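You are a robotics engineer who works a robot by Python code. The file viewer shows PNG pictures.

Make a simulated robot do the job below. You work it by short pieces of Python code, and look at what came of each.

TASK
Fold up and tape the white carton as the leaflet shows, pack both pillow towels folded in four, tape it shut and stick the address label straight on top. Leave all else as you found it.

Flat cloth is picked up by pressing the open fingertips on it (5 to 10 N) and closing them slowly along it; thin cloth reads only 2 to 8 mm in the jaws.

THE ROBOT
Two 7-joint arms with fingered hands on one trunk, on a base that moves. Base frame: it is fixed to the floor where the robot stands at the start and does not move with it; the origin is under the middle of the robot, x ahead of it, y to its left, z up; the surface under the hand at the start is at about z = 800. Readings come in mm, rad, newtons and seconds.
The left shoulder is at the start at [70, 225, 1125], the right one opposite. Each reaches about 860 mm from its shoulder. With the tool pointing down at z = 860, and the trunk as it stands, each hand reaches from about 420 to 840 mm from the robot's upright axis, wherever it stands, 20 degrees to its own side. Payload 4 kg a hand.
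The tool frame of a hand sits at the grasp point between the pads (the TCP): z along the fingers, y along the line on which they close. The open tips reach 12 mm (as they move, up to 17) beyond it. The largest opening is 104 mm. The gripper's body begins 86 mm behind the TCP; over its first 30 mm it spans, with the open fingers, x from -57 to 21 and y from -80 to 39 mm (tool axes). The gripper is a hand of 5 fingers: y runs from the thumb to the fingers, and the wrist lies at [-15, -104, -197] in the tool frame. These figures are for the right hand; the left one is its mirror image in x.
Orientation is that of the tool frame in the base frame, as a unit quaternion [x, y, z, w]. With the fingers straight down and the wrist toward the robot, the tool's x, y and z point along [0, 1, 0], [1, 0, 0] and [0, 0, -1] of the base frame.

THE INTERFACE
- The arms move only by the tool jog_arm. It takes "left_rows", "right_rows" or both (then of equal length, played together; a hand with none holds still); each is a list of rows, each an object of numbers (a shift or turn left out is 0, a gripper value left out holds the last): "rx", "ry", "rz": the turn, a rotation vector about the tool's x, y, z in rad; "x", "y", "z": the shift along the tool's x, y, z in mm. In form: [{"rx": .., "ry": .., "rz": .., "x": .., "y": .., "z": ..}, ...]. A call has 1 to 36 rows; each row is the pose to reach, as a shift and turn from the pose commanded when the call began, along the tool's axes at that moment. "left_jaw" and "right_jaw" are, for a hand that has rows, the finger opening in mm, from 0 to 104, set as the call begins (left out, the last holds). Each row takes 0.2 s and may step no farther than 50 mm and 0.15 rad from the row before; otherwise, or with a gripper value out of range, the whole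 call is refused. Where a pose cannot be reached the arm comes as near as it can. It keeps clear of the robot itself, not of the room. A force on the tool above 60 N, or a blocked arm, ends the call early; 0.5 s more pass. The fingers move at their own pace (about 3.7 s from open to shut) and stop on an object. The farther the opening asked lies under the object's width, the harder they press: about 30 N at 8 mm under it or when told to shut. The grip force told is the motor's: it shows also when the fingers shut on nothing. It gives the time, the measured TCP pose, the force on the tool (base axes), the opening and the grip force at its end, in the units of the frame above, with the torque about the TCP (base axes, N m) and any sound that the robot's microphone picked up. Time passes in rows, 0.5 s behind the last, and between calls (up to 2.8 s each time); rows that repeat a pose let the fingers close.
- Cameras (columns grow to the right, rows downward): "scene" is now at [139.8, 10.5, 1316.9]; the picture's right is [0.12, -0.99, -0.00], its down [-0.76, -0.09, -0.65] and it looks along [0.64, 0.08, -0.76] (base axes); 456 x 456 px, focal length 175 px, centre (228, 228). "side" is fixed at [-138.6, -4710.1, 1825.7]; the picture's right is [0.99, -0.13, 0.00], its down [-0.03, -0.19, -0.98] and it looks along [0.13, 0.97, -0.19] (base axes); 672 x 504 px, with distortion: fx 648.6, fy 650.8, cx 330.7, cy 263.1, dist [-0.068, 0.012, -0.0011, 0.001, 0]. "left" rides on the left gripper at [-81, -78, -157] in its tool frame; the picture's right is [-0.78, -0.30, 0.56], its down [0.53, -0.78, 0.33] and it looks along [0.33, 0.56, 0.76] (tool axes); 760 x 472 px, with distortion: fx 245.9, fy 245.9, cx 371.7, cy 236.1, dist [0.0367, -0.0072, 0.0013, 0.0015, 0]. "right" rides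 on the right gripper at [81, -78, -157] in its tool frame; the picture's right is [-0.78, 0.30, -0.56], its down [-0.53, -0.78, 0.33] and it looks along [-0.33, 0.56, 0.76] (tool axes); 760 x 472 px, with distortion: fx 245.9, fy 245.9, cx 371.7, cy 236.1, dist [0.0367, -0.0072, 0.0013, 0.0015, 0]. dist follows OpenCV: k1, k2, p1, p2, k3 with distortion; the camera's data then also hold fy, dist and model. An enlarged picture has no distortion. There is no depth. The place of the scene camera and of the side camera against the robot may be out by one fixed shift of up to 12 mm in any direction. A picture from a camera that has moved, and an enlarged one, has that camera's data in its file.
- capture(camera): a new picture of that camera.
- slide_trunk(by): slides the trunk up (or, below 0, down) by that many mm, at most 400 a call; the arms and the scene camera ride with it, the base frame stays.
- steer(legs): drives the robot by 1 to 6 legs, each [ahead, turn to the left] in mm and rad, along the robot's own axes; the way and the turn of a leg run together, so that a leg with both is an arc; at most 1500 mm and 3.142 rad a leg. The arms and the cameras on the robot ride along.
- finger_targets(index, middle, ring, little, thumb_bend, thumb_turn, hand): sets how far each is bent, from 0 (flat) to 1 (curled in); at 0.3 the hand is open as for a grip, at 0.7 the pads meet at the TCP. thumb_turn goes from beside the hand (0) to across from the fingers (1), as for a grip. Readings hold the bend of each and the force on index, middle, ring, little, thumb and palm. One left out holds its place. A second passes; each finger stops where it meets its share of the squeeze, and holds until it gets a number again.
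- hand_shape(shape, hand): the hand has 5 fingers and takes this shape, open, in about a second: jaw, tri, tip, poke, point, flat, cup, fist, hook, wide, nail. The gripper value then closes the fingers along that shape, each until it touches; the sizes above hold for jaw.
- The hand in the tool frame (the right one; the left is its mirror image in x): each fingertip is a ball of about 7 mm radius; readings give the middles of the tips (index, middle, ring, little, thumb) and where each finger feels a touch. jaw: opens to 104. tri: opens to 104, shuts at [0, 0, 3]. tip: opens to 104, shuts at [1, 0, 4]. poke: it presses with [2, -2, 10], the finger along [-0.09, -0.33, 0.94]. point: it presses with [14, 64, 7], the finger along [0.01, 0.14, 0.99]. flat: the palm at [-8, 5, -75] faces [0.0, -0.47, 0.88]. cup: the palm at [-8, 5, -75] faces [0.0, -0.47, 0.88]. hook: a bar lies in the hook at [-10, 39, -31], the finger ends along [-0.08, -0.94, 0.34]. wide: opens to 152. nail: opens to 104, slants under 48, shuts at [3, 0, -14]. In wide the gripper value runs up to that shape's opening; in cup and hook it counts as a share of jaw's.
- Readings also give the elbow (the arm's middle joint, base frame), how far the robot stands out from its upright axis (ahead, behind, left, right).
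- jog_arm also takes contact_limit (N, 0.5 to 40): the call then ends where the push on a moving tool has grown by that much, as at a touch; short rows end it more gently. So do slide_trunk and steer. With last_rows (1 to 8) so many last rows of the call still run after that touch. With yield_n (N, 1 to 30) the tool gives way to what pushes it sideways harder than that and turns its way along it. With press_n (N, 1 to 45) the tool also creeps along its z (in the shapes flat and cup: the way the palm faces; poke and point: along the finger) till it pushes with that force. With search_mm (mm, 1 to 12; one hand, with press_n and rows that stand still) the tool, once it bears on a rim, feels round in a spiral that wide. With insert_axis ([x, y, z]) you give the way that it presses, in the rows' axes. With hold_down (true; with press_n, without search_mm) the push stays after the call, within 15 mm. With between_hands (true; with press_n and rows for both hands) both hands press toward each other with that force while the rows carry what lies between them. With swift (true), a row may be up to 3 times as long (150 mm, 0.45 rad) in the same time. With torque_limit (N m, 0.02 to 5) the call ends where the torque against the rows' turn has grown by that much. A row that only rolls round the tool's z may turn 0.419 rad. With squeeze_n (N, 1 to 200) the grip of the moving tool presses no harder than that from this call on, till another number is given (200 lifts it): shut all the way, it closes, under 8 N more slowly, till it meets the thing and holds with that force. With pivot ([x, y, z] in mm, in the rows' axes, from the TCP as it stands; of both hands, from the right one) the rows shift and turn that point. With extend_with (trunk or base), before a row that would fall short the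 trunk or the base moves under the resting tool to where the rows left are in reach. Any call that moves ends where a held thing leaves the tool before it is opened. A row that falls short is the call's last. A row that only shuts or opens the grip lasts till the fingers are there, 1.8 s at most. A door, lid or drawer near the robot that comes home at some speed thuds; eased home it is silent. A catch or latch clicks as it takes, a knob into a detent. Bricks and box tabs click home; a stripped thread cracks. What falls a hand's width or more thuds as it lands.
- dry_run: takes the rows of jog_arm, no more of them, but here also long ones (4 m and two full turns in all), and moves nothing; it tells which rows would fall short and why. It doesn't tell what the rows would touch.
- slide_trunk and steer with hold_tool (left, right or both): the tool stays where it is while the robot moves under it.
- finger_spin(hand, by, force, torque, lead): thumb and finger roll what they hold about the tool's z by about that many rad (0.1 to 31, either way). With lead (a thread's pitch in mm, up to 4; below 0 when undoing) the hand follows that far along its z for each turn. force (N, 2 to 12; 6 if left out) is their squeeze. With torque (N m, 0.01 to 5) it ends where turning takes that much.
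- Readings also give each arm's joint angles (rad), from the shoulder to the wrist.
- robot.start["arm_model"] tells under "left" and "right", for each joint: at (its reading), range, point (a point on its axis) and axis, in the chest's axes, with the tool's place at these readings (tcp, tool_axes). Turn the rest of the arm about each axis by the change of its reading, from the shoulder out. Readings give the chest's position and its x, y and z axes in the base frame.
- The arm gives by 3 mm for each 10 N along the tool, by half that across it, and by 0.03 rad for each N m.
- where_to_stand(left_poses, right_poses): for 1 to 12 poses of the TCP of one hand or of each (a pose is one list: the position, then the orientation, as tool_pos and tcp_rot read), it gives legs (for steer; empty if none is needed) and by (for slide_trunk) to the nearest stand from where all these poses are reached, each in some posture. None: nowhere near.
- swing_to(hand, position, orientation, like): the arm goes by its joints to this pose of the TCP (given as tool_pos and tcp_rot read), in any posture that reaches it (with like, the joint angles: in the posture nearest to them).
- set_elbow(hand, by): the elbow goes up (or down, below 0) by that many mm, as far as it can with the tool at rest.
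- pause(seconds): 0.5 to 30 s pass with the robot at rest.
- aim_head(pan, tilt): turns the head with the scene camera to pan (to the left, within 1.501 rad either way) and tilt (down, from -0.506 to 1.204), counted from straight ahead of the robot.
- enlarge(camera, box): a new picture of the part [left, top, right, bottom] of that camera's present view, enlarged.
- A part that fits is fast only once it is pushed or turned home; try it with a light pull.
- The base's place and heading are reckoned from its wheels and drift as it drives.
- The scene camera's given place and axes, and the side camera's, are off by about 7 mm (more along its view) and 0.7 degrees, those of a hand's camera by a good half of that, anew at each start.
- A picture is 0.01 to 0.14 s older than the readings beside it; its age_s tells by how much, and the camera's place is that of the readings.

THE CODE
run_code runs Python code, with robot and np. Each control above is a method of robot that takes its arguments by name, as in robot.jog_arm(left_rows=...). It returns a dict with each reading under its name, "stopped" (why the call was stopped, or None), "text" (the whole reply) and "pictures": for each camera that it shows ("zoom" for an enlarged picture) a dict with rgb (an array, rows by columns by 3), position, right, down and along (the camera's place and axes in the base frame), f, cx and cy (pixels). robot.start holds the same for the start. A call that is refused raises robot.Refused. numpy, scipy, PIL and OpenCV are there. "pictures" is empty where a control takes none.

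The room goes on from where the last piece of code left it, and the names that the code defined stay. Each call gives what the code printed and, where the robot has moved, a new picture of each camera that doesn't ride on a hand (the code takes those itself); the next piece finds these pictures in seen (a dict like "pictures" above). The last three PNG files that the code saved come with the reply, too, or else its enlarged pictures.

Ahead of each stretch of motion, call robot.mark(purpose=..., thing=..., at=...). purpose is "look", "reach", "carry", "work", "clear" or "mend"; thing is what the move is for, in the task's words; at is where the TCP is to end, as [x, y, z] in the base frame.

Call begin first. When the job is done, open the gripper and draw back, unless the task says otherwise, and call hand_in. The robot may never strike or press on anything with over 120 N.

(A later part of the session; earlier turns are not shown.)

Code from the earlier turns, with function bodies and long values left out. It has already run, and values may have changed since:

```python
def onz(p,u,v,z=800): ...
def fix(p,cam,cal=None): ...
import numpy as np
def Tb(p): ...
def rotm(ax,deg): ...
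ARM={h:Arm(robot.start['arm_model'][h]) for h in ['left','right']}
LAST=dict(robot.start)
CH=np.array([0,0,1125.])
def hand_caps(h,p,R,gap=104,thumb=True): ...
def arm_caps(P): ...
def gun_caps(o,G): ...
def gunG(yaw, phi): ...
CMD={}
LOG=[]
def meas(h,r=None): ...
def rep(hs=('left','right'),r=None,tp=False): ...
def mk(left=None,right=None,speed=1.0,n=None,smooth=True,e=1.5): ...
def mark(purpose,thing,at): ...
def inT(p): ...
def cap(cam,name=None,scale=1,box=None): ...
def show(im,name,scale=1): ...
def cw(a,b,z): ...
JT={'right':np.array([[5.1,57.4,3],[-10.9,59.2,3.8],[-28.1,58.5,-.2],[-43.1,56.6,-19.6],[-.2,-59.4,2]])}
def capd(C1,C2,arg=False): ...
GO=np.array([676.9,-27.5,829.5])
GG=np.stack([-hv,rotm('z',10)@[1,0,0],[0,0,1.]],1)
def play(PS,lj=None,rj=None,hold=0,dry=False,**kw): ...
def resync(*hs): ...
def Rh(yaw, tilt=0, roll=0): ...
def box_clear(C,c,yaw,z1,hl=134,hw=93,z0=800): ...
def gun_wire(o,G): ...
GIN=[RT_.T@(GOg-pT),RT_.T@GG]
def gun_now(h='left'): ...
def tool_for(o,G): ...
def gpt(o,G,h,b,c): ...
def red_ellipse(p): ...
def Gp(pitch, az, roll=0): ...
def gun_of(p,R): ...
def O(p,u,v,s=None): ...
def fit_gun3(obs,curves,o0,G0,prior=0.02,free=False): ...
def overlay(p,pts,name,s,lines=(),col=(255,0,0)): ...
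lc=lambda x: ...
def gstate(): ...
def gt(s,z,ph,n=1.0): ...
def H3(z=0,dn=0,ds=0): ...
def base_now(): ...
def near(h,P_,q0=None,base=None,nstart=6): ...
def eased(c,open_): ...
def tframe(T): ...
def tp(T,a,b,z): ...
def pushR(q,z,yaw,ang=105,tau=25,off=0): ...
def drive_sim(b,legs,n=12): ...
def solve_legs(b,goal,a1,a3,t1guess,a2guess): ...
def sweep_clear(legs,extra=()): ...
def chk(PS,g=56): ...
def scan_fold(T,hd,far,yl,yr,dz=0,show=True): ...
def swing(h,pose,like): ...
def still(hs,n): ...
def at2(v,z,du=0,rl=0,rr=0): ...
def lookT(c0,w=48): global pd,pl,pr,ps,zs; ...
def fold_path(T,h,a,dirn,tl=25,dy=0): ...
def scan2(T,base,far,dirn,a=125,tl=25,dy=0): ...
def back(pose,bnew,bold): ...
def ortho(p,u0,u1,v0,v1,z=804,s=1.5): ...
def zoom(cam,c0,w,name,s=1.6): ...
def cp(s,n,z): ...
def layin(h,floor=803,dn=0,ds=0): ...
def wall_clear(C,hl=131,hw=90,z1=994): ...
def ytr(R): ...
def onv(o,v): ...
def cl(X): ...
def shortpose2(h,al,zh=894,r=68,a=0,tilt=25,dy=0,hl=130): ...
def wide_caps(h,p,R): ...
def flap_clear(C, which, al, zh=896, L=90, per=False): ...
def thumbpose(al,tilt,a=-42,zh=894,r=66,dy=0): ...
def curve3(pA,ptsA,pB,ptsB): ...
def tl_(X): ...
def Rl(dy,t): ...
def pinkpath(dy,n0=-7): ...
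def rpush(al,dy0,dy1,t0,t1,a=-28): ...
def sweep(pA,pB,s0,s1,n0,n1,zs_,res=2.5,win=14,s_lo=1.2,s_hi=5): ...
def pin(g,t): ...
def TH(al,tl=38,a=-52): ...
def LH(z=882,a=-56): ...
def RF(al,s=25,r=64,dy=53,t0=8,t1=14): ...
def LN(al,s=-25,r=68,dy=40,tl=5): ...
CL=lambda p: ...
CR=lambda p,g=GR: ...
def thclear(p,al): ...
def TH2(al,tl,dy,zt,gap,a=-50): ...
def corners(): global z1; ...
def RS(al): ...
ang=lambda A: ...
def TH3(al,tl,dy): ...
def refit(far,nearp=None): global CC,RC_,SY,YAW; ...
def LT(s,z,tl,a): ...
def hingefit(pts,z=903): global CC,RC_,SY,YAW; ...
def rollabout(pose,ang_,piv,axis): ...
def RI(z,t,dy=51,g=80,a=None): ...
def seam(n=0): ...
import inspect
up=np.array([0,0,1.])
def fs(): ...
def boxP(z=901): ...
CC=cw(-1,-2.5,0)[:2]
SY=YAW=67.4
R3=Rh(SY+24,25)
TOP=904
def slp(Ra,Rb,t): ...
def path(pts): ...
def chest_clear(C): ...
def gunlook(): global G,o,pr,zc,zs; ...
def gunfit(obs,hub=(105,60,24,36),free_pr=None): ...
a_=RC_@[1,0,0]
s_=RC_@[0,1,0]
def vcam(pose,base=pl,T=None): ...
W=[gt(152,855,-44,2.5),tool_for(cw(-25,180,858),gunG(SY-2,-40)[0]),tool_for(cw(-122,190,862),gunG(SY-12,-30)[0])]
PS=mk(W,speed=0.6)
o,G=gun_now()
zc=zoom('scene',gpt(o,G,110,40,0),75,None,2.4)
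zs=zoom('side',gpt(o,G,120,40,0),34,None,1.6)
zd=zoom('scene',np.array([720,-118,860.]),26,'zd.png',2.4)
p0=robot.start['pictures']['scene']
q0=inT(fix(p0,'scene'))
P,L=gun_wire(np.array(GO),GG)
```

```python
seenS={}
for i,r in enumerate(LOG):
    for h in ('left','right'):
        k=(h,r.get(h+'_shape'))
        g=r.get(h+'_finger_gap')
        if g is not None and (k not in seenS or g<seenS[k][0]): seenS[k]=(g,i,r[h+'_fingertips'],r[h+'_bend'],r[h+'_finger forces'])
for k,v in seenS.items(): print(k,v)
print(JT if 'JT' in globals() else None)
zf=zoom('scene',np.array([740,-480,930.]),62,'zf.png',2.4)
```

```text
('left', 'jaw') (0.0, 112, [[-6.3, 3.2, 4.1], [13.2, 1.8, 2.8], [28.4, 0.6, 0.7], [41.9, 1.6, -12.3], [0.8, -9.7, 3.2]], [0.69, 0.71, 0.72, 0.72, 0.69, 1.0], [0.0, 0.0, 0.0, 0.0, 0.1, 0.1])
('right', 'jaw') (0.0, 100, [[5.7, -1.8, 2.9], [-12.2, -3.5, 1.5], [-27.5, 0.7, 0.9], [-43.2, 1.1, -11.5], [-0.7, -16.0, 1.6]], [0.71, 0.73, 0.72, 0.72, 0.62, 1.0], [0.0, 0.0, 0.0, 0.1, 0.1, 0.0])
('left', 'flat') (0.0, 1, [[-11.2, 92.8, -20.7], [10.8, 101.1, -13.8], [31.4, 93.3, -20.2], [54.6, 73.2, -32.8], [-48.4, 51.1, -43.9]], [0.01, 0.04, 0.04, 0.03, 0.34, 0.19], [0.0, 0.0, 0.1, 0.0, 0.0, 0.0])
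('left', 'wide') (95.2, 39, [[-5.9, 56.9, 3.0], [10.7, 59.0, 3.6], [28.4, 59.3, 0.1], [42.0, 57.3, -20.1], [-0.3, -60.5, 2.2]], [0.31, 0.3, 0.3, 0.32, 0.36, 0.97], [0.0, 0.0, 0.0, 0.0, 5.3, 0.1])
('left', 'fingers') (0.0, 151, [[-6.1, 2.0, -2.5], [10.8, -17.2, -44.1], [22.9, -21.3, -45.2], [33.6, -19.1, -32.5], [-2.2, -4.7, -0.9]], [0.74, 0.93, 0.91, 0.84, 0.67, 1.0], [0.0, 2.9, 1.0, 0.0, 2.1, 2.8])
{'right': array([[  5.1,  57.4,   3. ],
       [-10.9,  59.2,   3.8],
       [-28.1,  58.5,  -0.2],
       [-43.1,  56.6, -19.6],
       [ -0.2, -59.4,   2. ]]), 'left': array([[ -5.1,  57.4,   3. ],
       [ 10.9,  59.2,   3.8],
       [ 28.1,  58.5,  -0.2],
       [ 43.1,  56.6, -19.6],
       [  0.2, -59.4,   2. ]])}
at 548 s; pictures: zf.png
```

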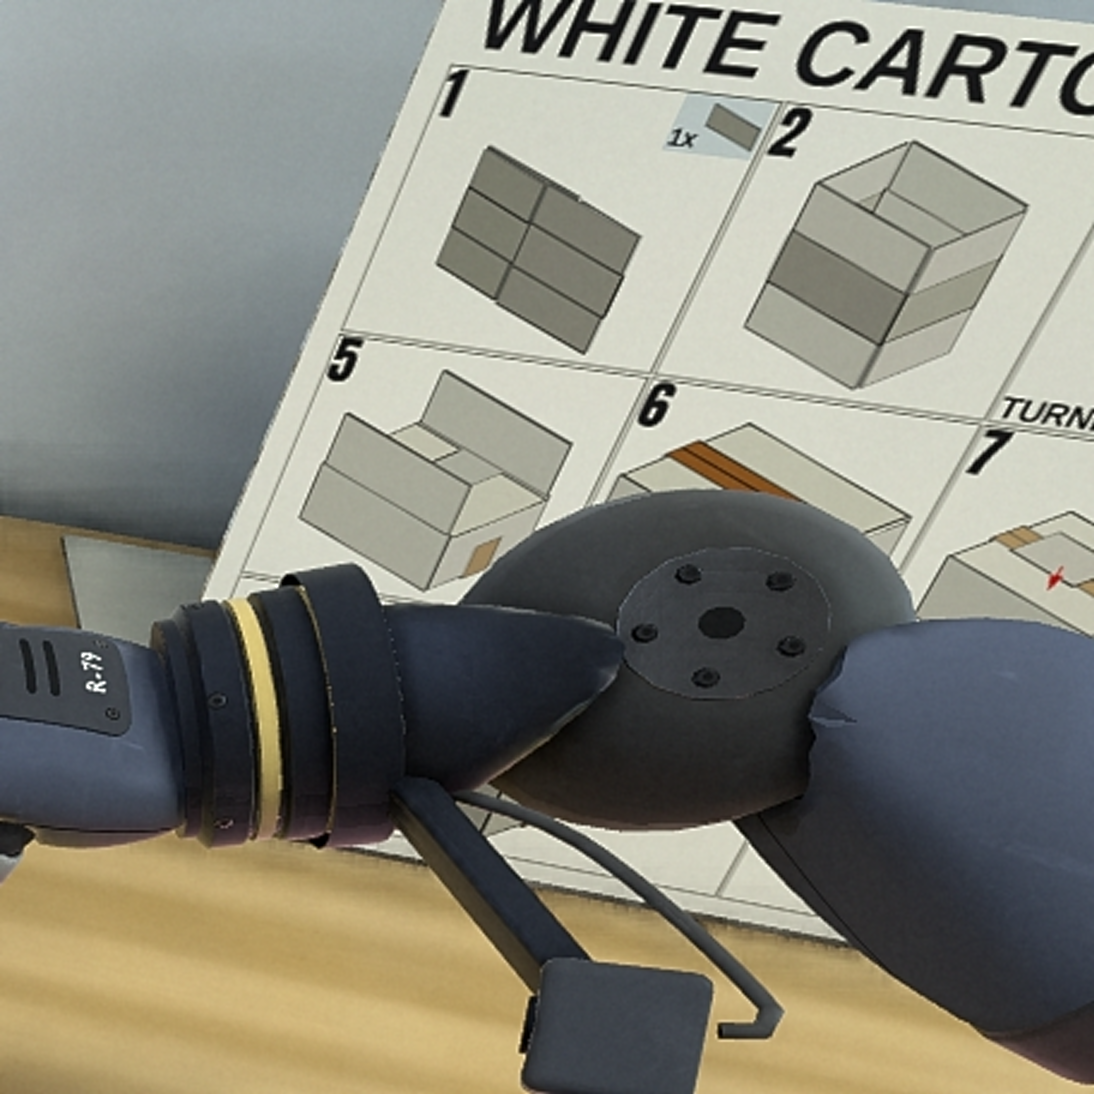

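```python
HOME=np.array([679,-21.5,830.]); Gh=Gp(16.5,101,-6)
o0,G0=gun_of(*CMD['left'])
def gp(p,t): return tool_for(np.array(p,float),slp(G0,Gh,t))
WL=[gp((440,300,915),0.12),gp((540,235,965),0.45),gp((635,110,935),0.82),gp((675,5,880),0.98),gp(HOME+[0,0,14],1)]
LP=np.array([680.,-114,876]); RP=Rh(35,62)
pR,RR=meas('right'); CMD['right']=(pR-0.5*Tb(LAST['right_contact_force']),H3()[1])
pre=(LP-RP[:,2]*60+up*12,RP)
WR=[(pR+up*22-s_*10,R3),(pR+up*48-s_*45+a_*8,slp(R3,RP,0.1)),(np.array([535,-150,945.]),slp(R3,RP,0.55)),pre]
PS=mk(WL,WR,speed=0.9); print(len(PS['left']),chk(PS,45))
def aabb(C,lo,hi):
    m=1e9
    for a,b,r in C:
        X=a+(b-a)*np.linspace(0,1,7)[:,None]; m=min(m,np.linalg.norm(np.maximum(np.maximum(lo-X,X-hi),0),axis=1).min()-r)
    return m
DISP=(np.array([668,-172,800.]),np.array([808,-54,878.]))
Q,E,PP,m=near('left',PS['left'],LAST['left_joint angles']); Q2,E2,PP2,m2=near('right',PS['right'],LAST['right_joint angles'])
for k in range(len(PP)):
    CLf=lc(PS['left'][k])+arm_caps(PP[k]); CR_=hand_caps('right',*PS['right'][k],60)+arm_caps(PP2[k])
    print(k,'L box',round(box_clear(CLf,CC,SY,TOP,135,96)),'disp',round(aabb(CLf,*DISP)),Q[k].round(1).tolist(),'| R box',round(box_clear(CR_,CC,SY,TOP,133,94)),'disp',round(aabb(CR_,*DISP)),Q2[k].round(1).tolist(),PP2[k][3].round(),'LR',round(capd(CLf,CR_)))
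```

```text
left err 0.2 m 0.04 low (23, 21, 4) [1.52, 0.06, -1.64, 0.93, 0.97, -1.08, 0.69]
right err 35.3 m 0.03 low (69, 21, 24) [1.21, 1.38, -1.7, 1.95, 1.82, 0.64, -0.47]
gap 176
dry 22 rows: every row is in reach
22 True
0 L box 41 disp 409 [1.7, 1.0, -1.9, 1.4, 0.4, 1.3, -0.0] | R box 2 disp 181 [1.0, 1.3, -1.0, 2.1, 2.2, -0.8, -0.9] [ 291. -483. 1025.] LR 262
1 L box 53 disp 401 [1.7, 0.9, -1.8, 1.3, 0.4, 1.3, 0.1] | R box 10 disp 188 [1.0, 1.3, -0.9, 2.1, 2.2, -0.8, -0.9] [ 285. -487. 1030.] LR 271
2 L box 60 disp 392 [1.7, 0.9, -1.7, 1.2, 0.4, 1.2, 0.3] | R box 27 disp 195 [0.9, 1.4, -0.9, 2.1, 2.2, -0.8, -0.9] [ 268. -499. 1041.] LR 285
3 L box 63 disp 381 [1.6, 0.9, -1.7, 1.2, 0.3, 1.0, 0.4] | R box 47 disp 203 [0.8, 1.5, -0.8, 2.2, 2.3, -0.7, -0.9] [ 245. -511. 1058.] LR 300
4 L box 65 disp 368 [1.6, 0.8, -1.7, 1.2, 0.3, 0.9, 0.4] | R box 54 disp 204 [0.8, 1.6, -0.8, 2.2, 2.5, -0.7, -1.1] [ 225. -520. 1077.] LR 314
5 L box 67 disp 354 [1.6, 0.8, -1.6, 1.1, 0.2, 0.8, 0.5] | R box 55 disp 199 [0.8, 1.6, -0.9, 2.2, 2.6, -0.6, -1.2] [ 211. -524. 1090.] LR 327
6 L box 68 disp 341 [1.6, 0.8, -1.6, 1.1, 0.2, 0.7, 0.6] | R box 56 disp 192 [0.9, 1.7, -1.0, 2.2, 2.7, -0.5, -1.3] [ 202. -527. 1095.] LR 334
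7 L box 68 disp 327 [1.7, 0.7, -1.7, 1.1, 0.1, 0.6, 0.8] | R box 58 disp 183 [1.0, 1.7, -1.1, 2.2, 2.7, -0.5, -1.4] [ 195. -529. 1095.] LR 334
8 L box 66 disp 314 [1.7, 0.7, -1.7, 1.1, 0.1, 0.5, 0.9] | R box 62 disp 172 [1.1, 1.7, -1.3, 2.2, 2.8, -0.5, -1.5] [ 192. -530. 1090.] LR 328
9 L box 62 disp 301 [1.8, 0.7, -1.8, 1.2, 0.0, 0.4, 1.1] | R box 69 disp 160 [1.5, 1.7, -1.6, 2.1, 2.8, -0.4, -1.5] [ 190. -530. 1078.] LR 319
10 L box 56 disp 286 [1.8, 0.7, -1.9, 1.2, -0.0, 0.2, 1.2] | R box 78 disp 148 [1.8, 1.7, -2.0, 2.1, 2.8, -0.4, -1.5] [ 190. -530. 1066.] LR 308
11 L box 48 disp 269 [1.9, 0.6, -2.1, 1.2, -0.1, 0.1, 1.4] | R box 89 disp 137 [2.1, 1.7, -2.3, 2.1, 2.8, -0.4, -1.5] [ 191. -529. 1054.] LR 294
12 L box 39 disp 250 [2.0, 0.5, -2.2, 1.2, -0.0, 0.1, 1.6] | R box 98 disp 128 [2.4, 1.7, -2.5, 2.1, 2.8, -0.3, -1.5] [ 192. -528. 1040.] LR 277
13 L box 34 disp 228 [2.1, 0.4, -2.4, 1.2, 0.1, 0.0, 1.7] | R box 106 disp 120 [2.4, 1.7, -2.5, 2.1, 2.8, -0.2, -1.5] [ 192. -528. 1040.] LR 260
14 L box 40 disp 206 [2.1, 0.3, -2.5, 1.2, 1.3, -0.0, 0.6] | R box 111 disp 111 [2.4, 1.7, -2.5, 2.1, 2.8, -0.2, -1.5] [ 193. -528. 1041.] LR 242
15 L box 53 disp 184 [1.9, 0.4, -2.2, 1.2, 1.3, -0.4, 0.4] | R box 118 disp 102 [2.4, 1.7, -2.5, 2.1, 2.8, -0.1, -1.5] [ 193. -528. 1042.] LR 225
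16 L box 71 disp 161 [1.8, 0.4, -2.0, 1.1, 1.3, -0.6, 0.4] | R box 123 disp 92 [2.1, 1.6, -2.4, 2.0, 1.3, 0.4, 0.0] [ 229. -518. 1073.] LR 209
17 L box 86 disp 126 [1.8, 0.3, -1.9, 1.1, 1.2, -0.7, 0.5] | R box 125 disp 80 [1.7, 1.5, -2.1, 2.0, 1.5, 0.4, -0.2] [ 240. -514. 1073.] LR 182
18 L box 85 disp 87 [1.7, 0.2, -1.8, 1.1, 1.1, -0.9, 0.6] | R box 116 disp 67 [1.5, 1.5, -2.0, 2.0, 1.6, 0.5, -0.3] [ 251. -509. 1068.] LR 150
19 L box 77 disp 51 [1.6, 0.2, -1.7, 1.0, 1.1, -1.0, 0.6] | R box 101 disp 54 [1.4, 1.4, -1.9, 2.0, 1.7, 0.6, -0.4] [ 261. -504. 1061.] LR 125
20 L box 48 disp 21 [1.6, 0.1, -1.7, 0.9, 1.0, -1.1, 0.7] | R box 85 disp 41 [1.3, 1.4, -1.8, 2.0, 1.8, 0.6, -0.4] [ 272. -497. 1052.] LR 113
21 L box 39 disp 14 [1.5, 0.1, -1.6, 0.9, 1.0, -1.1, 0.7] | R box 79 disp 37 [1.2, 1.4, -1.7, 2.0, 1.8, 0.6, -0.5] [ 275. -496. 1047.] LR 113
at 548 s; pictures: scene, side
```

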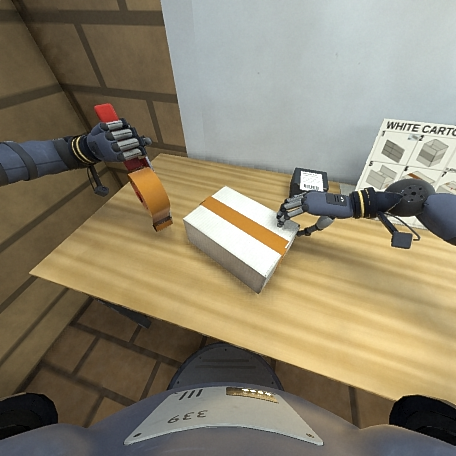

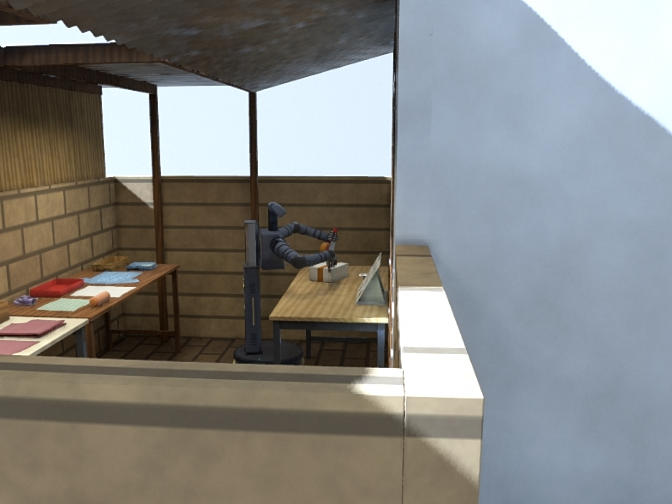

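```python
A_=ARM['left']; print([k for k in dir(A_) if not k.startswith('_')]); print(A_.rg.round(2).tolist(), ARM['right'].rg.round(2).tolist())
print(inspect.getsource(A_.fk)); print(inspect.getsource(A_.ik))
```

```text
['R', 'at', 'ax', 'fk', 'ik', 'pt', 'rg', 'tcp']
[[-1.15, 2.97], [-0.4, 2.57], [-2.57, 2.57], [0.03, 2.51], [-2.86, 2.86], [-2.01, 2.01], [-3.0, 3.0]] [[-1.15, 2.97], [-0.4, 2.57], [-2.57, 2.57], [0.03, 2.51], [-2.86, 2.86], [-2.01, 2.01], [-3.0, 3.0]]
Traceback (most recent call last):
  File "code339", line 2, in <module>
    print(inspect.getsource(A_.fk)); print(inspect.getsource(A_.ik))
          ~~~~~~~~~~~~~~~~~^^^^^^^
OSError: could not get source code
at 548 s; pictures: none, as the robot has not moved
```

```python
r_=A_.fk(np.array(LAST['left_joint angles'])); print([np.shape(x) for x in r_])
def FKt(h,q,base=None):
    b=base or base_now(); Rb=rotm('z',b[2]); t=np.array([b[0],b[1],b[3]]); r_=ARM[h].fk(np.array(q,float))
    return Rb@(r_[0]+CH)+t,Rb@r_[1]
print(FKt('left',LAST['left_joint angles'])[0],meas('left')[0])
def jpath(h,goal,qg,bump,n=9,start=None):
    q0=np.array(LAST[h+'_joint angles']); s0=start or CMD[h]; f0=FKt(h,q0); f1=FKt(h,qg); W=[]
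    for t in np.linspace(0,1,n)[1:]:
        p,R=FKt(h,q0+(qg-q0)*t); dp=(s0[0]-f0[0])*(1-t)+(goal[0]-f1[0])*t
        dR=slp(s0[1]@f0[1].T,goal[1]@f1[1].T,t); W.append((p+dp+bump(t),dR@R))
    return W
qL=near('left',[WL[-1]],[1.6,0.1,-1.75,0.9,0.95,-1.1,0.6])[0][-1]; qR=near('right',[pre],[1.1,1.35,-1.5,2.0,1.9,0.5,-0.6])[0][-1]
print(qL.round(2),qR.round(2))
for x in jpath('left',WL[-1],qL,lambda t:0): print('L',gun_of(*x)[0].round(),x[0].round(),round(box_clear(lc(x),CC,SY,TOP,135,96)))
for x in jpath('right',pre,qR,lambda t:0): print('R',x[0].round(),np.round(ytr(x[1])),round(box_clear(hand_caps('right',*x,60),CC,SY,TOP,133,94)))
```

```text
[(3,), (3, 3), (7, 3)]
[ 479.3  312.4 1061.8] [ 479.5  312.8 1061.8]
[ 1.5  0.1 -1.6  0.9  1.  -1.1  0.7] [ 1.   1.4 -1.5  1.9  1.8  0.6 -0.5]
L [448. 266. 865.] [ 561.  298. 1049.] 32
L [499. 227. 870.] [ 631.  288. 1032.] 11
L [545. 184. 876.] [ 686.  282. 1010.] -15
L [587. 139. 881.] [725. 274. 982.] -5
L [624.  94. 882.] [744. 264. 947.] 51
L [654.  52. 877.] [742. 249. 908.] 49
L [674.  13. 865.] [721. 226. 869.] 52
L [679. -21. 844.] [680. 196. 835.] 39
R [483. -48. 891.] [83. 28. -1.] -6
R [515. -51. 887.] [74. 31. -2.] 12
R [545. -59. 886.] [67. 35. -2.] 44
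R [572. -71. 887.] [60. 40. -3.] 65
R [595. -86. 891.] [53. 44. -3.] 82
R [ 614. -104.  897.] [47. 50. -3.] 77
R [ 628. -124.  906.] [41. 56. -2.] 76
R [ 637. -144.  916.] [35. 62.  0.] 79
at 548 s; pictures: none, as the robot has not moved
```

```python
bl=lambda t: up*np.interp(t,[0,.125,.25,.375,.5,.625,.75,.875,1],[0,35,62,72,62,38,18,6,0])
br=lambda t: up*np.interp(t,[0,.125,.25,.5,.75,1],[0,42,50,40,20,0])-s_*np.interp(t,[0,.125,.5,1],[0,20,20,0])
WL2=jpath('left',WL[-1],qL,bl); WR2=[(pR+up*20-s_*8,R3)]+jpath('right',pre,qR,br)
PS=mk(WL2,WR2,speed=0.8); print(len(PS['left']),chk(PS,45))
Q,E,PP,m=near('left',PS['left'],LAST['left_joint angles']); Q2,E2,PP2,m2=near('right',PS['right'],LAST['right_joint angles'])
for k in range(len(PP)):
    CLf=lc(PS['left'][k])+arm_caps(PP[k]); CR_=hand_caps('right',*PS['right'][k],60)+arm_caps(PP2[k])
    print(k,'L box',round(box_clear(CLf,CC,SY,TOP,135,96)),'disp',round(aabb(CLf,*DISP)),Q[k].round(1).tolist(),'| R box',round(box_clear(CR_,CC,SY,TOP,133,94)),'disp',round(aabb(CR_,*DISP)),Q2[k].round(1).tolist(),'LR',round(capd(CLf,CR_)))
```

```text
left err 0.1 m 0.27 low (23, 23, 4) [1.5, 0.06, -1.61, 0.93, 0.94, -1.09, 0.67]
right err 0.0 m 0.4 low (11, 23, 23) [-0.0, 0.89, -0.05, 1.95, 0.77, -0.04, 0.15]
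gap 176
dry 24 rows: every row is in reach
24 True
0 L box 36 disp 405 [1.7, 1.0, -1.9, 1.4, 0.4, 1.3, -0.0] | R box 3 disp 181 [1.0, 1.3, -1.0, 2.1, 2.2, -0.8, -0.9] LR 256
1 L box 35 disp 383 [1.7, 0.9, -1.8, 1.4, 0.4, 1.2, 0.1] | R box 9 disp 187 [1.0, 1.3, -1.0, 2.1, 2.2, -0.8, -0.9] LR 244
2 L box 33 disp 363 [1.7, 0.9, -1.8, 1.3, 0.4, 1.1, 0.2] | R box 12 disp 184 [0.9, 1.3, -0.9, 2.1, 2.2, -0.8, -0.8] LR 237
3 L box 28 disp 342 [1.7, 0.8, -1.7, 1.3, 0.3, 0.9, 0.3] | R box 12 disp 175 [0.9, 1.3, -0.9, 2.1, 2.2, -0.7, -0.8] LR 230
4 L box 27 disp 323 [1.7, 0.8, -1.7, 1.3, 0.3, 0.8, 0.4] | R box 12 disp 165 [0.8, 1.3, -0.8, 2.1, 2.1, -0.7, -0.8] LR 225
5 L box 27 disp 304 [1.7, 0.8, -1.7, 1.3, 0.2, 0.7, 0.4] | R box 16 disp 157 [0.8, 1.4, -0.8, 2.1, 2.1, -0.7, -0.7] LR 220
6 L box 26 disp 285 [1.7, 0.7, -1.7, 1.2, 0.2, 0.6, 0.5] | R box 22 disp 148 [0.8, 1.4, -0.8, 2.1, 2.1, -0.6, -0.7] LR 216
7 L box 24 disp 266 [1.7, 0.7, -1.7, 1.2, 0.2, 0.5, 0.6] | R box 29 disp 140 [0.8, 1.4, -0.7, 2.1, 2.0, -0.6, -0.7] LR 211
8 L box 23 disp 248 [1.7, 0.6, -1.7, 1.2, 0.1, 0.4, 0.7] | R box 38 disp 131 [0.7, 1.4, -0.7, 2.1, 2.0, -0.5, -0.6] LR 197
9 L box 22 disp 229 [1.7, 0.6, -1.8, 1.2, 0.1, 0.3, 0.8] | R box 46 disp 120 [0.7, 1.4, -0.7, 2.1, 1.9, -0.5, -0.6] LR 183
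10 L box 28 disp 209 [1.8, 0.5, -1.8, 1.2, 0.1, 0.2, 0.9] | R box 56 disp 111 [0.6, 1.4, -0.7, 2.1, 1.9, -0.4, -0.6] LR 171
11 L box 36 disp 191 [1.8, 0.5, -1.9, 1.1, 0.1, 0.1, 1.0] | R box 64 disp 102 [0.6, 1.4, -0.7, 2.1, 1.9, -0.3, -0.5] LR 160
12 L box 45 disp 172 [1.8, 0.4, -2.0, 1.1, 0.2, 0.0, 1.1] | R box 73 disp 95 [0.6, 1.4, -0.7, 2.1, 1.8, -0.3, -0.5] LR 149
13 L box 56 disp 153 [1.8, 0.4, -2.1, 1.1, 0.3, -0.0, 1.2] | R box 81 disp 87 [0.6, 1.4, -0.7, 2.1, 1.7, -0.2, -0.4] LR 139
14 L box 66 disp 137 [1.9, 0.3, -2.2, 1.1, 0.4, -0.1, 1.2] | R box 87 disp 80 [0.6, 1.4, -0.7, 2.1, 1.6, -0.1, -0.3] LR 129
15 L box 77 disp 119 [1.9, 0.2, -2.3, 1.1, 0.6, -0.2, 1.1] | R box 92 disp 73 [0.5, 1.4, -0.7, 2.0, 1.3, -0.1, -0.0] LR 121
16 L box 69 disp 102 [1.9, 0.2, -2.3, 1.1, 0.8, -0.2, 1.0] | R box 99 disp 69 [0.3, 1.3, -0.5, 2.0, 1.1, -0.1, 0.1] LR 115
17 L box 64 disp 85 [1.8, 0.2, -2.2, 1.0, 1.0, -0.4, 0.8] | R box 97 disp 65 [0.2, 1.2, -0.4, 2.0, 1.0, -0.1, 0.2] LR 110
18 L box 60 disp 69 [1.7, 0.2, -2.0, 1.0, 1.0, -0.5, 0.7] | R box 92 disp 62 [0.1, 1.1, -0.3, 2.0, 0.9, -0.1, 0.2] LR 107
19 L box 58 disp 55 [1.6, 0.2, -1.9, 1.0, 1.0, -0.7, 0.6] | R box 87 disp 55 [0.1, 1.1, -0.2, 2.0, 0.9, -0.1, 0.2] LR 105
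20 L box 58 disp 41 [1.6, 0.1, -1.8, 1.0, 1.0, -0.8, 0.6] | R box 84 disp 49 [0.1, 1.0, -0.1, 2.0, 0.8, -0.1, 0.2] LR 106
21 L box 57 disp 29 [1.6, 0.1, -1.7, 0.9, 1.0, -0.9, 0.6] | R box 81 disp 43 [0.0, 1.0, -0.1, 2.0, 0.8, -0.1, 0.2] LR 108
22 L box 44 disp 18 [1.5, 0.1, -1.6, 0.9, 1.0, -1.0, 0.7] | R box 80 disp 38 [0.0, 0.9, -0.1, 2.0, 0.8, -0.0, 0.2] LR 111
23 L box 39 disp 14 [1.5, 0.1, -1.6, 0.9, 0.9, -1.1, 0.7] | R box 79 disp 37 [-0.0, 0.9, -0.1, 2.0, 0.8, -0.0, 0.1] LR 113
at 548 s; pictures: scene, side
```

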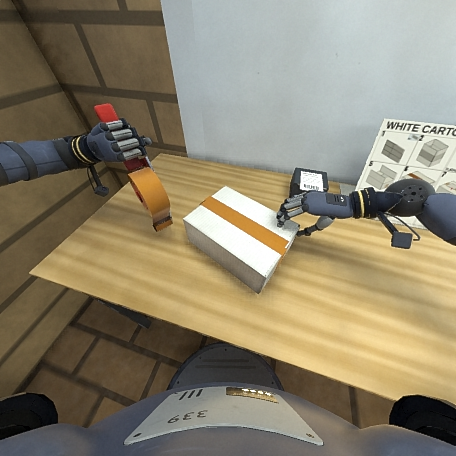

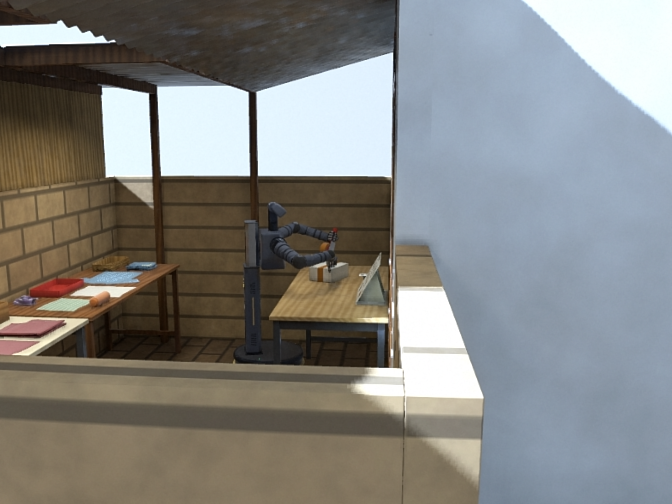

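```python
PS=mk(WL2,speed=0.85); print(len(PS['left']))
mark('carry','tape gun',tool_for(HOME,Gh)[0])
play(PS); rep(('left',))
o,G=gun_now(); print(o)
zc=zoom('scene',gpt(o,G,100,40,0),55,None,2.4); zs=zoom('side',gpt(o,G,60,40,0),30,None,1.6)
P,L=gun_wire(o,G); overlay(zc,P,'zc.png',2.4,L); overlay(zs,P,'zs.png',1.6,L); pl=cap('left'); overlay(pl,P,'l.png',1.5,L)
```

```text
22
t 552.5 stopped: None chest z 1077.6 {}
  left tcp [678.6 197.1 834.3] err [-1.   0.8 -1.1] aerr 0.021 F [-1.5  0.6 -5.3] M [0.43, -0.08, -0.05] gap 25.4 grip 80.5 ff [21.7, 30.6, 10.9, 10.6, 25.5, 60.8]
    q [1.6, 0.04, -1.82, 0.92, 1.12, -1.01, 0.72] elb [ 307.  310. 1081.]
  >> left joints allow a turn about the tool's z of: [0.873, -0.873]
  >> stops so far: 1, the hardest at 68 N
[677.1 -20.8 839.4]
at 553 s; pictures: scene, side, zc.png, zs.png, l.png
```

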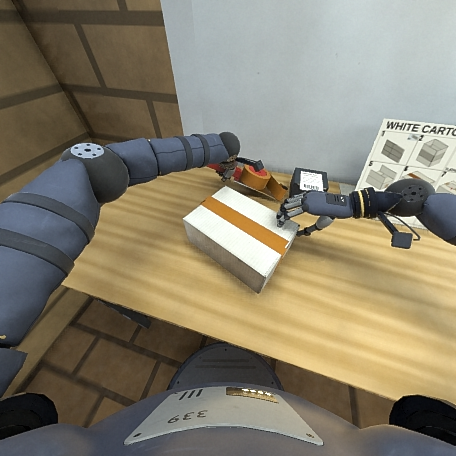

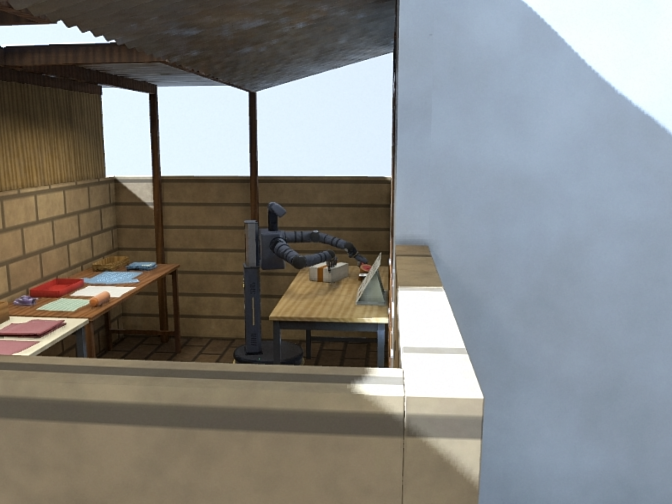

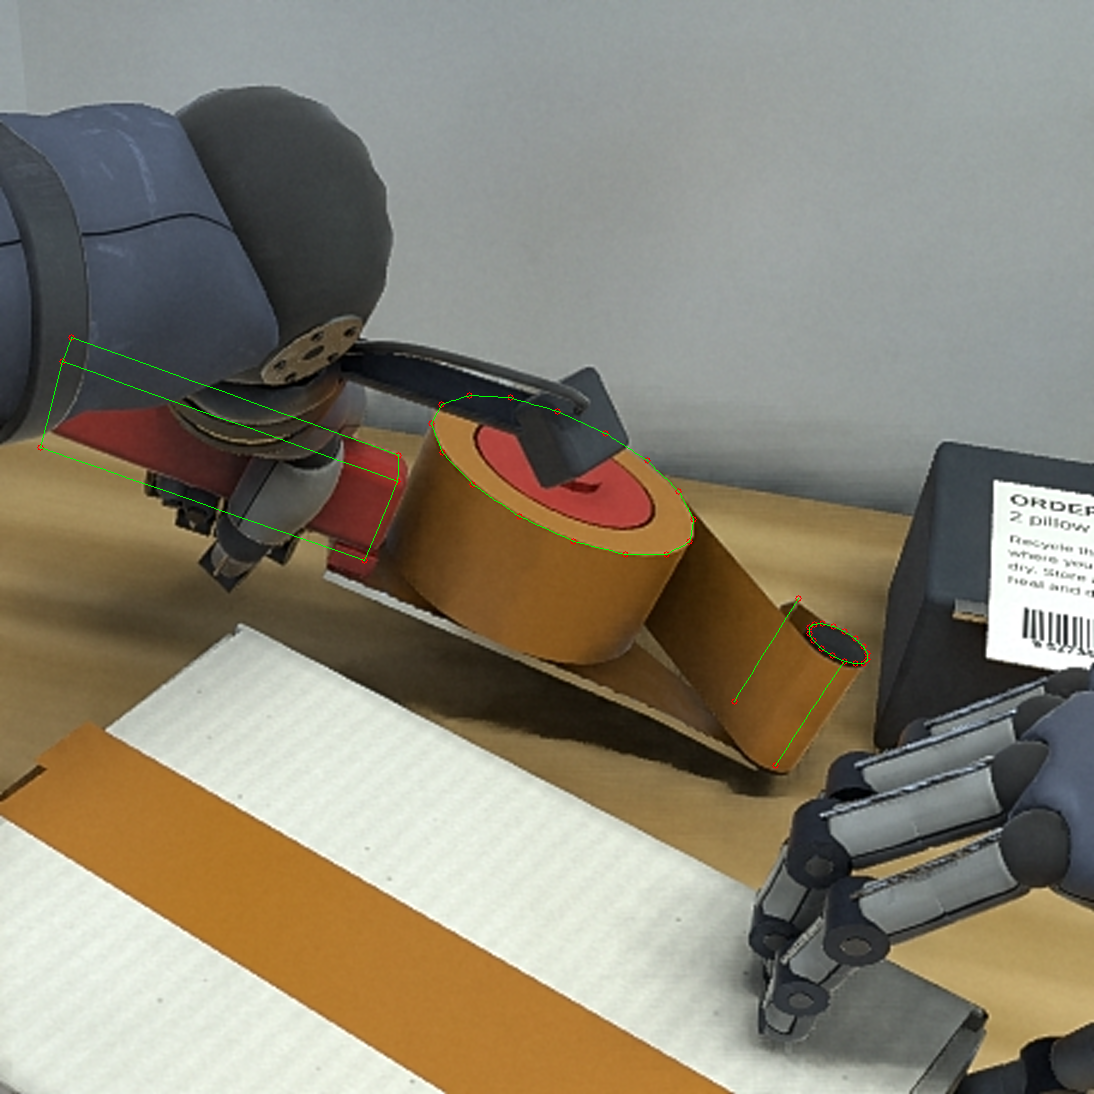

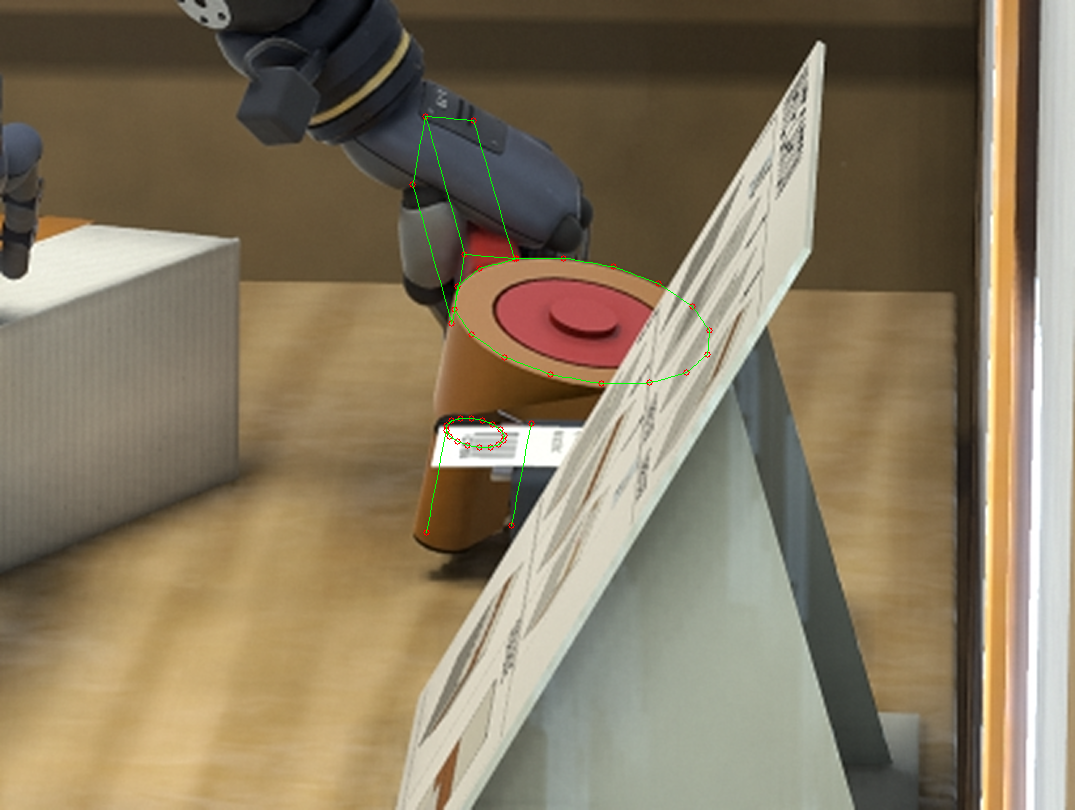

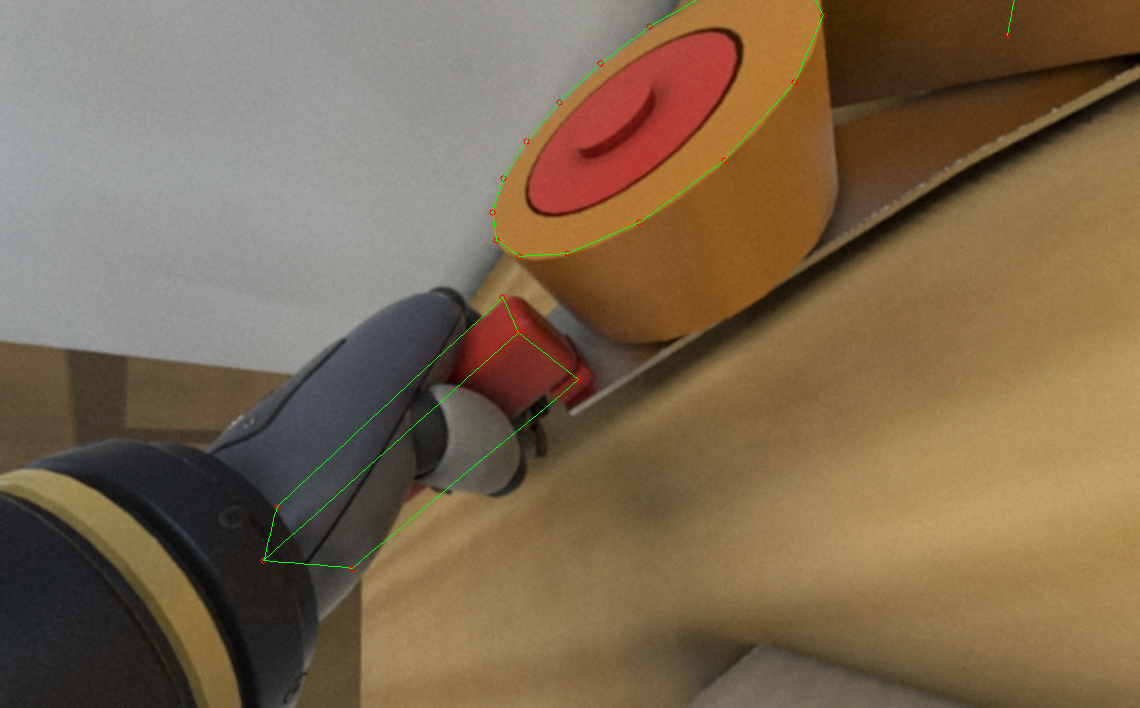

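```python
p,R=CMD['left']
mark('carry','tape gun',p-up*13)
play({'left':[(p-up*d,R) for d in (5,9,12,13)]}); rep(('left',))
mark('clear','tape gun',p-up*13)
play(still(['left'],7),lj=58); rep(('left',),tp=True); print(LAST['left_bend'],LAST['left_shape'])
oh=np.array(GO)+[0,4,0]
zc=zoom('scene',gpt(oh,GG,130,40,0),55,None,2.4); zs=zoom('side',gpt(oh,GG,60,40,0),30,None,1.6)
P,L=gun_wire(oh,GG); overlay(zc,P,'zc.png',2.4,L); pl=cap('left'); overlay(pl,P,'l.png',1.5,L)
```

```text
t 553.8 stopped: None chest z 1077.6 {}
  left tcp [679.5 197.5 822. ] err [-0.2  1.2 -0.4] aerr 0.008 F [-1.9  1.3 -2. ] M [0.02, -0.09, 0.02] gap 25.4 grip 79.9 ff [21.1, 30.4, 11.1, 11.0, 26.1, 60.5]
    q [1.57, 0.05, -1.83, 0.92, 1.09, -0.99, 0.75] elb [ 307.  313. 1074.]
  >> left joints allow a turn about the tool's z of: [0.873, -0.873]
  >> stops so far: 1, the hardest at 68 N
t 556.7 stopped: None chest z 1077.6 {}
  left tcp [679.3 197.  822.1] err [-0.4  0.7 -0.3] aerr 0.008 F [-1.6 -0.7 -1.2] M [0.1, -0.22, 0.12] gap 57.1 grip 0.0 ff [0.0, 0.0, 0.0, 0.1, 0.0, 0.0]
    q [1.57, 0.05, -1.83, 0.92, 1.09, -0.99, 0.75] elb [ 307.  313. 1074.]
    tips [[715.7, 191.6, 818.2], [715.6, 208.2, 821.6], [715.8, 223.7, 829.6], [717.7, 235.4, 844.6], [642.7, 197.9, 818.6]]
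  >> left joints allow a turn about the tool's z of: [0.873, -0.873]
  >> stops so far: 1, the hardest at 68 N
[0.48, 0.48, 0.47, 0.48, 0.48, 1.0] wide
at 557 s; pictures: scene, side, zc.png, l.png
```

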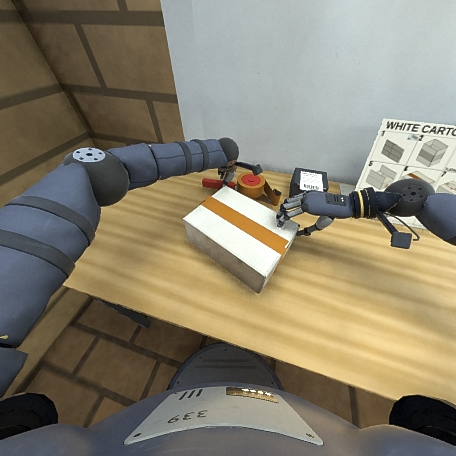

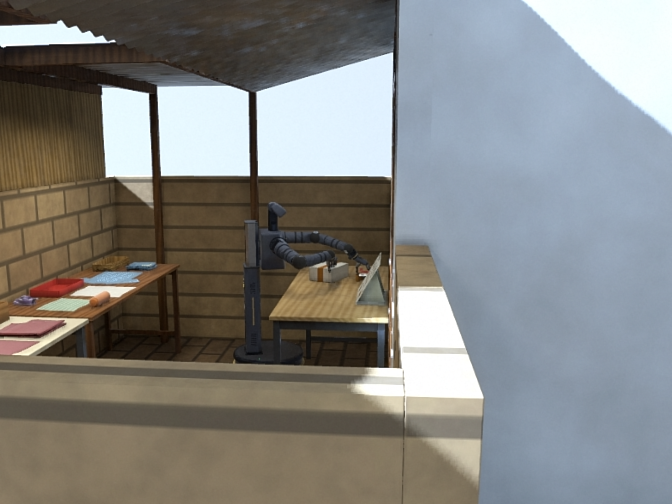

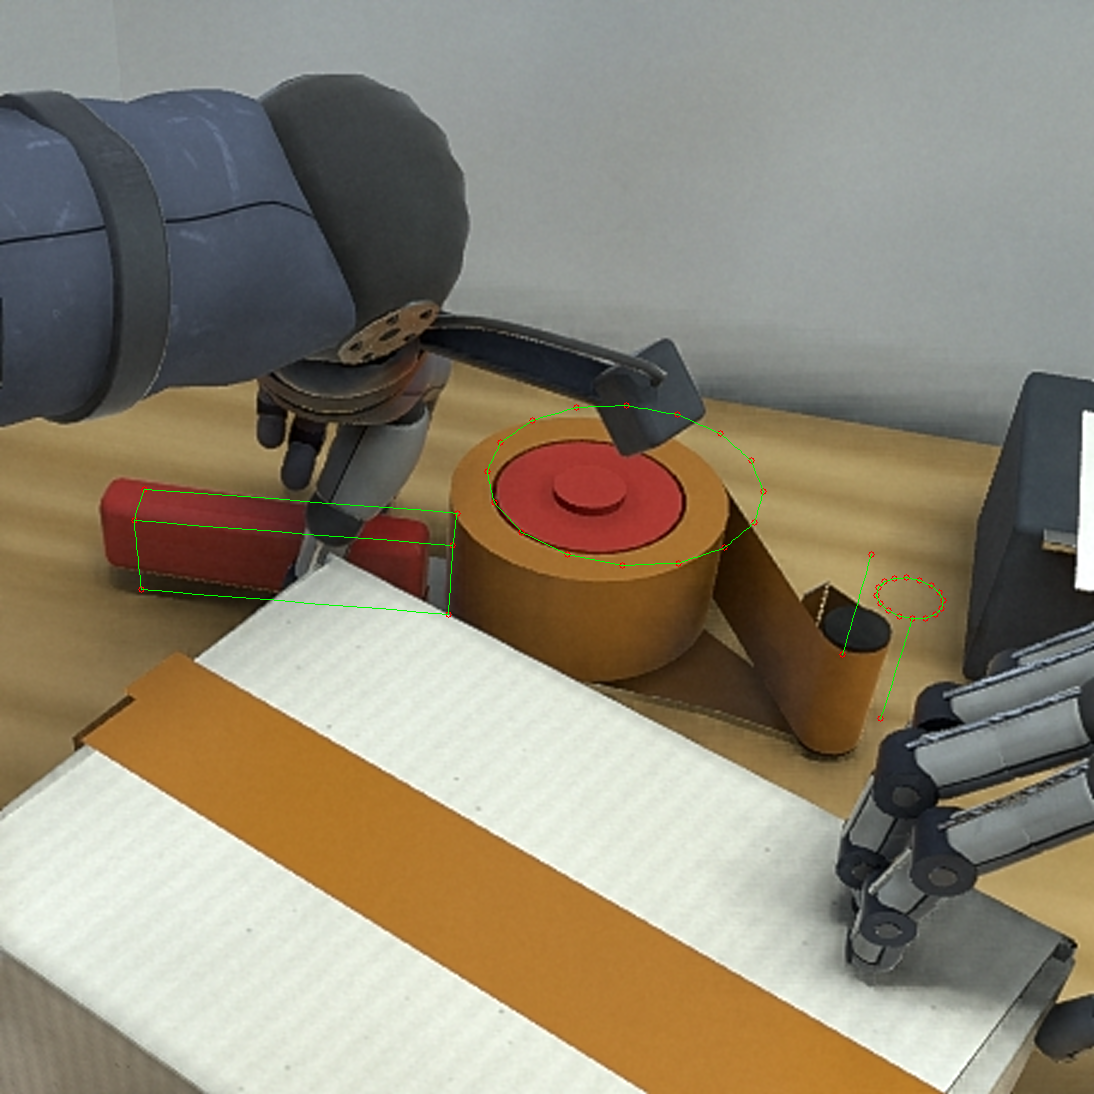

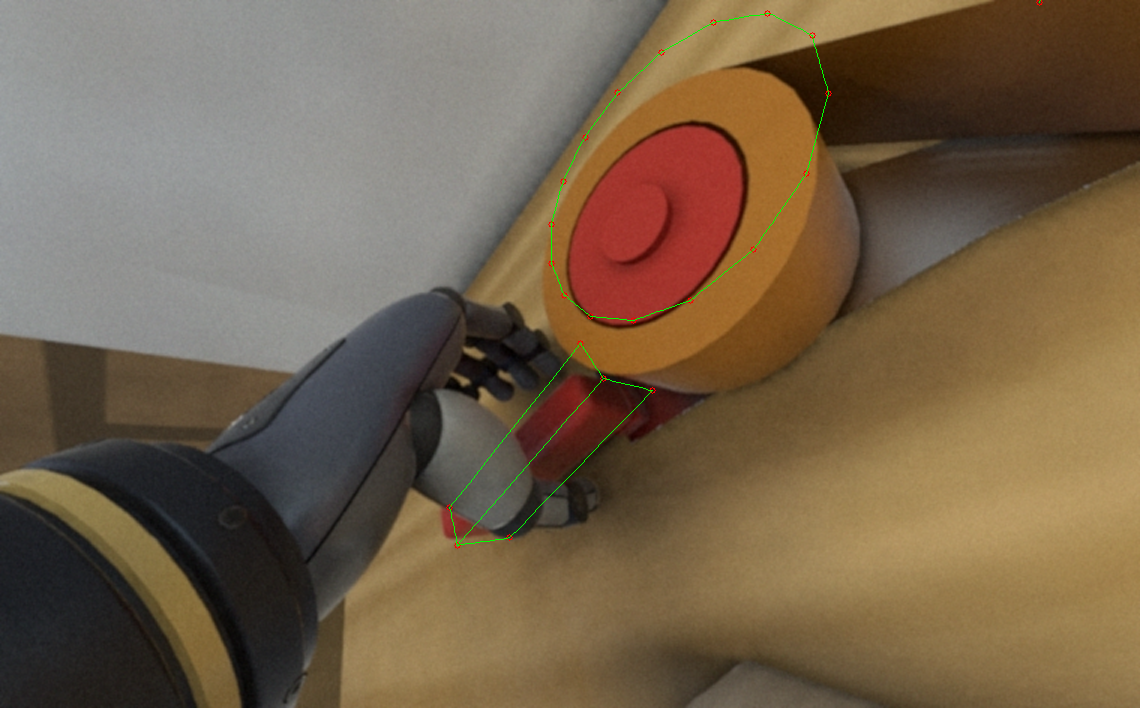

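```python
o2,G2,x,r1,r2=fit_gun3([(zc,(0,0,25),(856,628))],[(zc,(105,60,24,36),red_ellipse(zc)[0][::6]),(pl,(105,60,24,36),red_ellipse(pl)[0][::10])],oh,GG,prior=0.02)
print(o2.round(1),'az',np.degrees(np.arctan2(-G2[1,0],-G2[0,0])).round(1),r1,r2)
print('roller by scene',onz(*O(zc,856,628),855).round(1),'hub',onz(*O(zc,590,495),854).round(1),'home',gpt(oh,GG,0,0,25).round(1),gpt(oh,GG,105,60,24).round(1))
for h,b in ((0,0),(105,60),(170,31),(230,31),(293,31)): print(h,(gpt(o2,G2,h,b,0)-gpt(oh,GG,h,b,0)).round())
```

```text
[649.1  -7.1 831.4] az 94.2 [0.8] 1.6
roller by scene [651.4  -6.5 855. ] hub [703.8 101.1 854. ] home [676.9 -23.5 854.5] [717.8  90.3 853.5]
0 [-28.  16.   2.]
105 [-17.  12.   2.]
170 [-10.  15.   2.]
230 [-4. 16.  1.]
293 [ 2. 17.  1.]
at 557 s; pictures: none, as the robot has not moved
```

```python
resync('left'); p,R=CMD['left']
RL_=Rh(SY-160,-12)
LH=(cw(48,120,985),RL_)
WL=[(p+up*45+[-2,2,0],R),(p+[-15,6,110],slp(R,RL_,0.12)),(np.array([600,195,985.]),slp(R,RL_,0.6)),LH]
pR,RR=meas('right'); CMD['right']=(pR-0.5*Tb(LAST['right_contact_force']),H3()[1])
PS=mk(WL,speed=0.85); n=len(PS['left'])
Pr=mk(None,[(pR+up*20-s_*8,R3),(pR+up*48-s_*22+a_*10,R3)],n=6)['right']; PS['right']=Pr+[Pr[-1]]*(n-6)
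ok=chk(PS,58)
Q,E,PP,m=near('left',PS['left'],LAST['left_joint angles'])
print([round(box_clear(hand_caps('left',*x,58)+arm_caps(P),CC,SY,TOP,135,96)) for x,P in zip(PS['left'],PP)]); print([round(capd(hand_caps('left',*x,58),gun_caps(o2,G2))) for x in PS['left']])
GUN_END=(o2,G2)
if ok:
    mark('clear','tape gun',LH[0])
    play(PS,rj=52); rep(); 
    if not LAST['stopped']: resync('right')
```

```text
left err 0.0 m 0.38 low (23, 0, 4) [1.67, 0.25, -1.32, 1.09, 1.9, -1.62, -0.99]
right err 0.0 m 0.42 low (74, 0, 20) [0.56, 1.16, -0.34, 2.07, 2.04, -1.09, -0.7]
gap 101
dry 17 rows: every row is in reach
[38, 54, 61, 68, 73, 78, 84, 89, 86, 79, 71, 66, 63, 63, 63, 63, 63]
[-3, 20, 55, 74, 84, 94, 103, 110, 115, 120, 124, 127, 130, 135, 143, 151, 154]
t 560.6 stopped: None chest z 1078.2 {}
  left tcp [525.1 170.1 984.4] err [ 1.3 -0.5 -0.6] aerr 0.007 F [-1.1  1.2  0.2] M [0.01, -0.18, 0.15] gap 57.1 grip 0.0 ff [0.0, 0.0, 0.0, 0.0, 0.0, 0.1]
    q [1.69, 0.26, -1.37, 1.09, 1.95, -1.6, -0.99] elb [ 279.  374. 1121.]
  right tcp [452.4 -76.1 949.4] err [ 0.7 -1.2 -0.4] aerr 0.004 F [ 1.7 -1.5  0.7] M [0.04, 0.23, 0.01] gap 50.6 grip 0.0 ff [0.0, 0.0, 0.1, 0.0, 0.0, 0.0]
    q [1.05, 1.36, -0.98, 2.08, 2.28, -0.87, -0.89] elb [ 278. -494. 1047.]
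  >> left joints allow a turn about the tool's z of: [0.698, -3.491]
  >> right joints allow a turn about the tool's z of: [2.967, -2.793]
  >> stops so far: 1, the hardest at 68 N
at 561 s; pictures: scene, side
```

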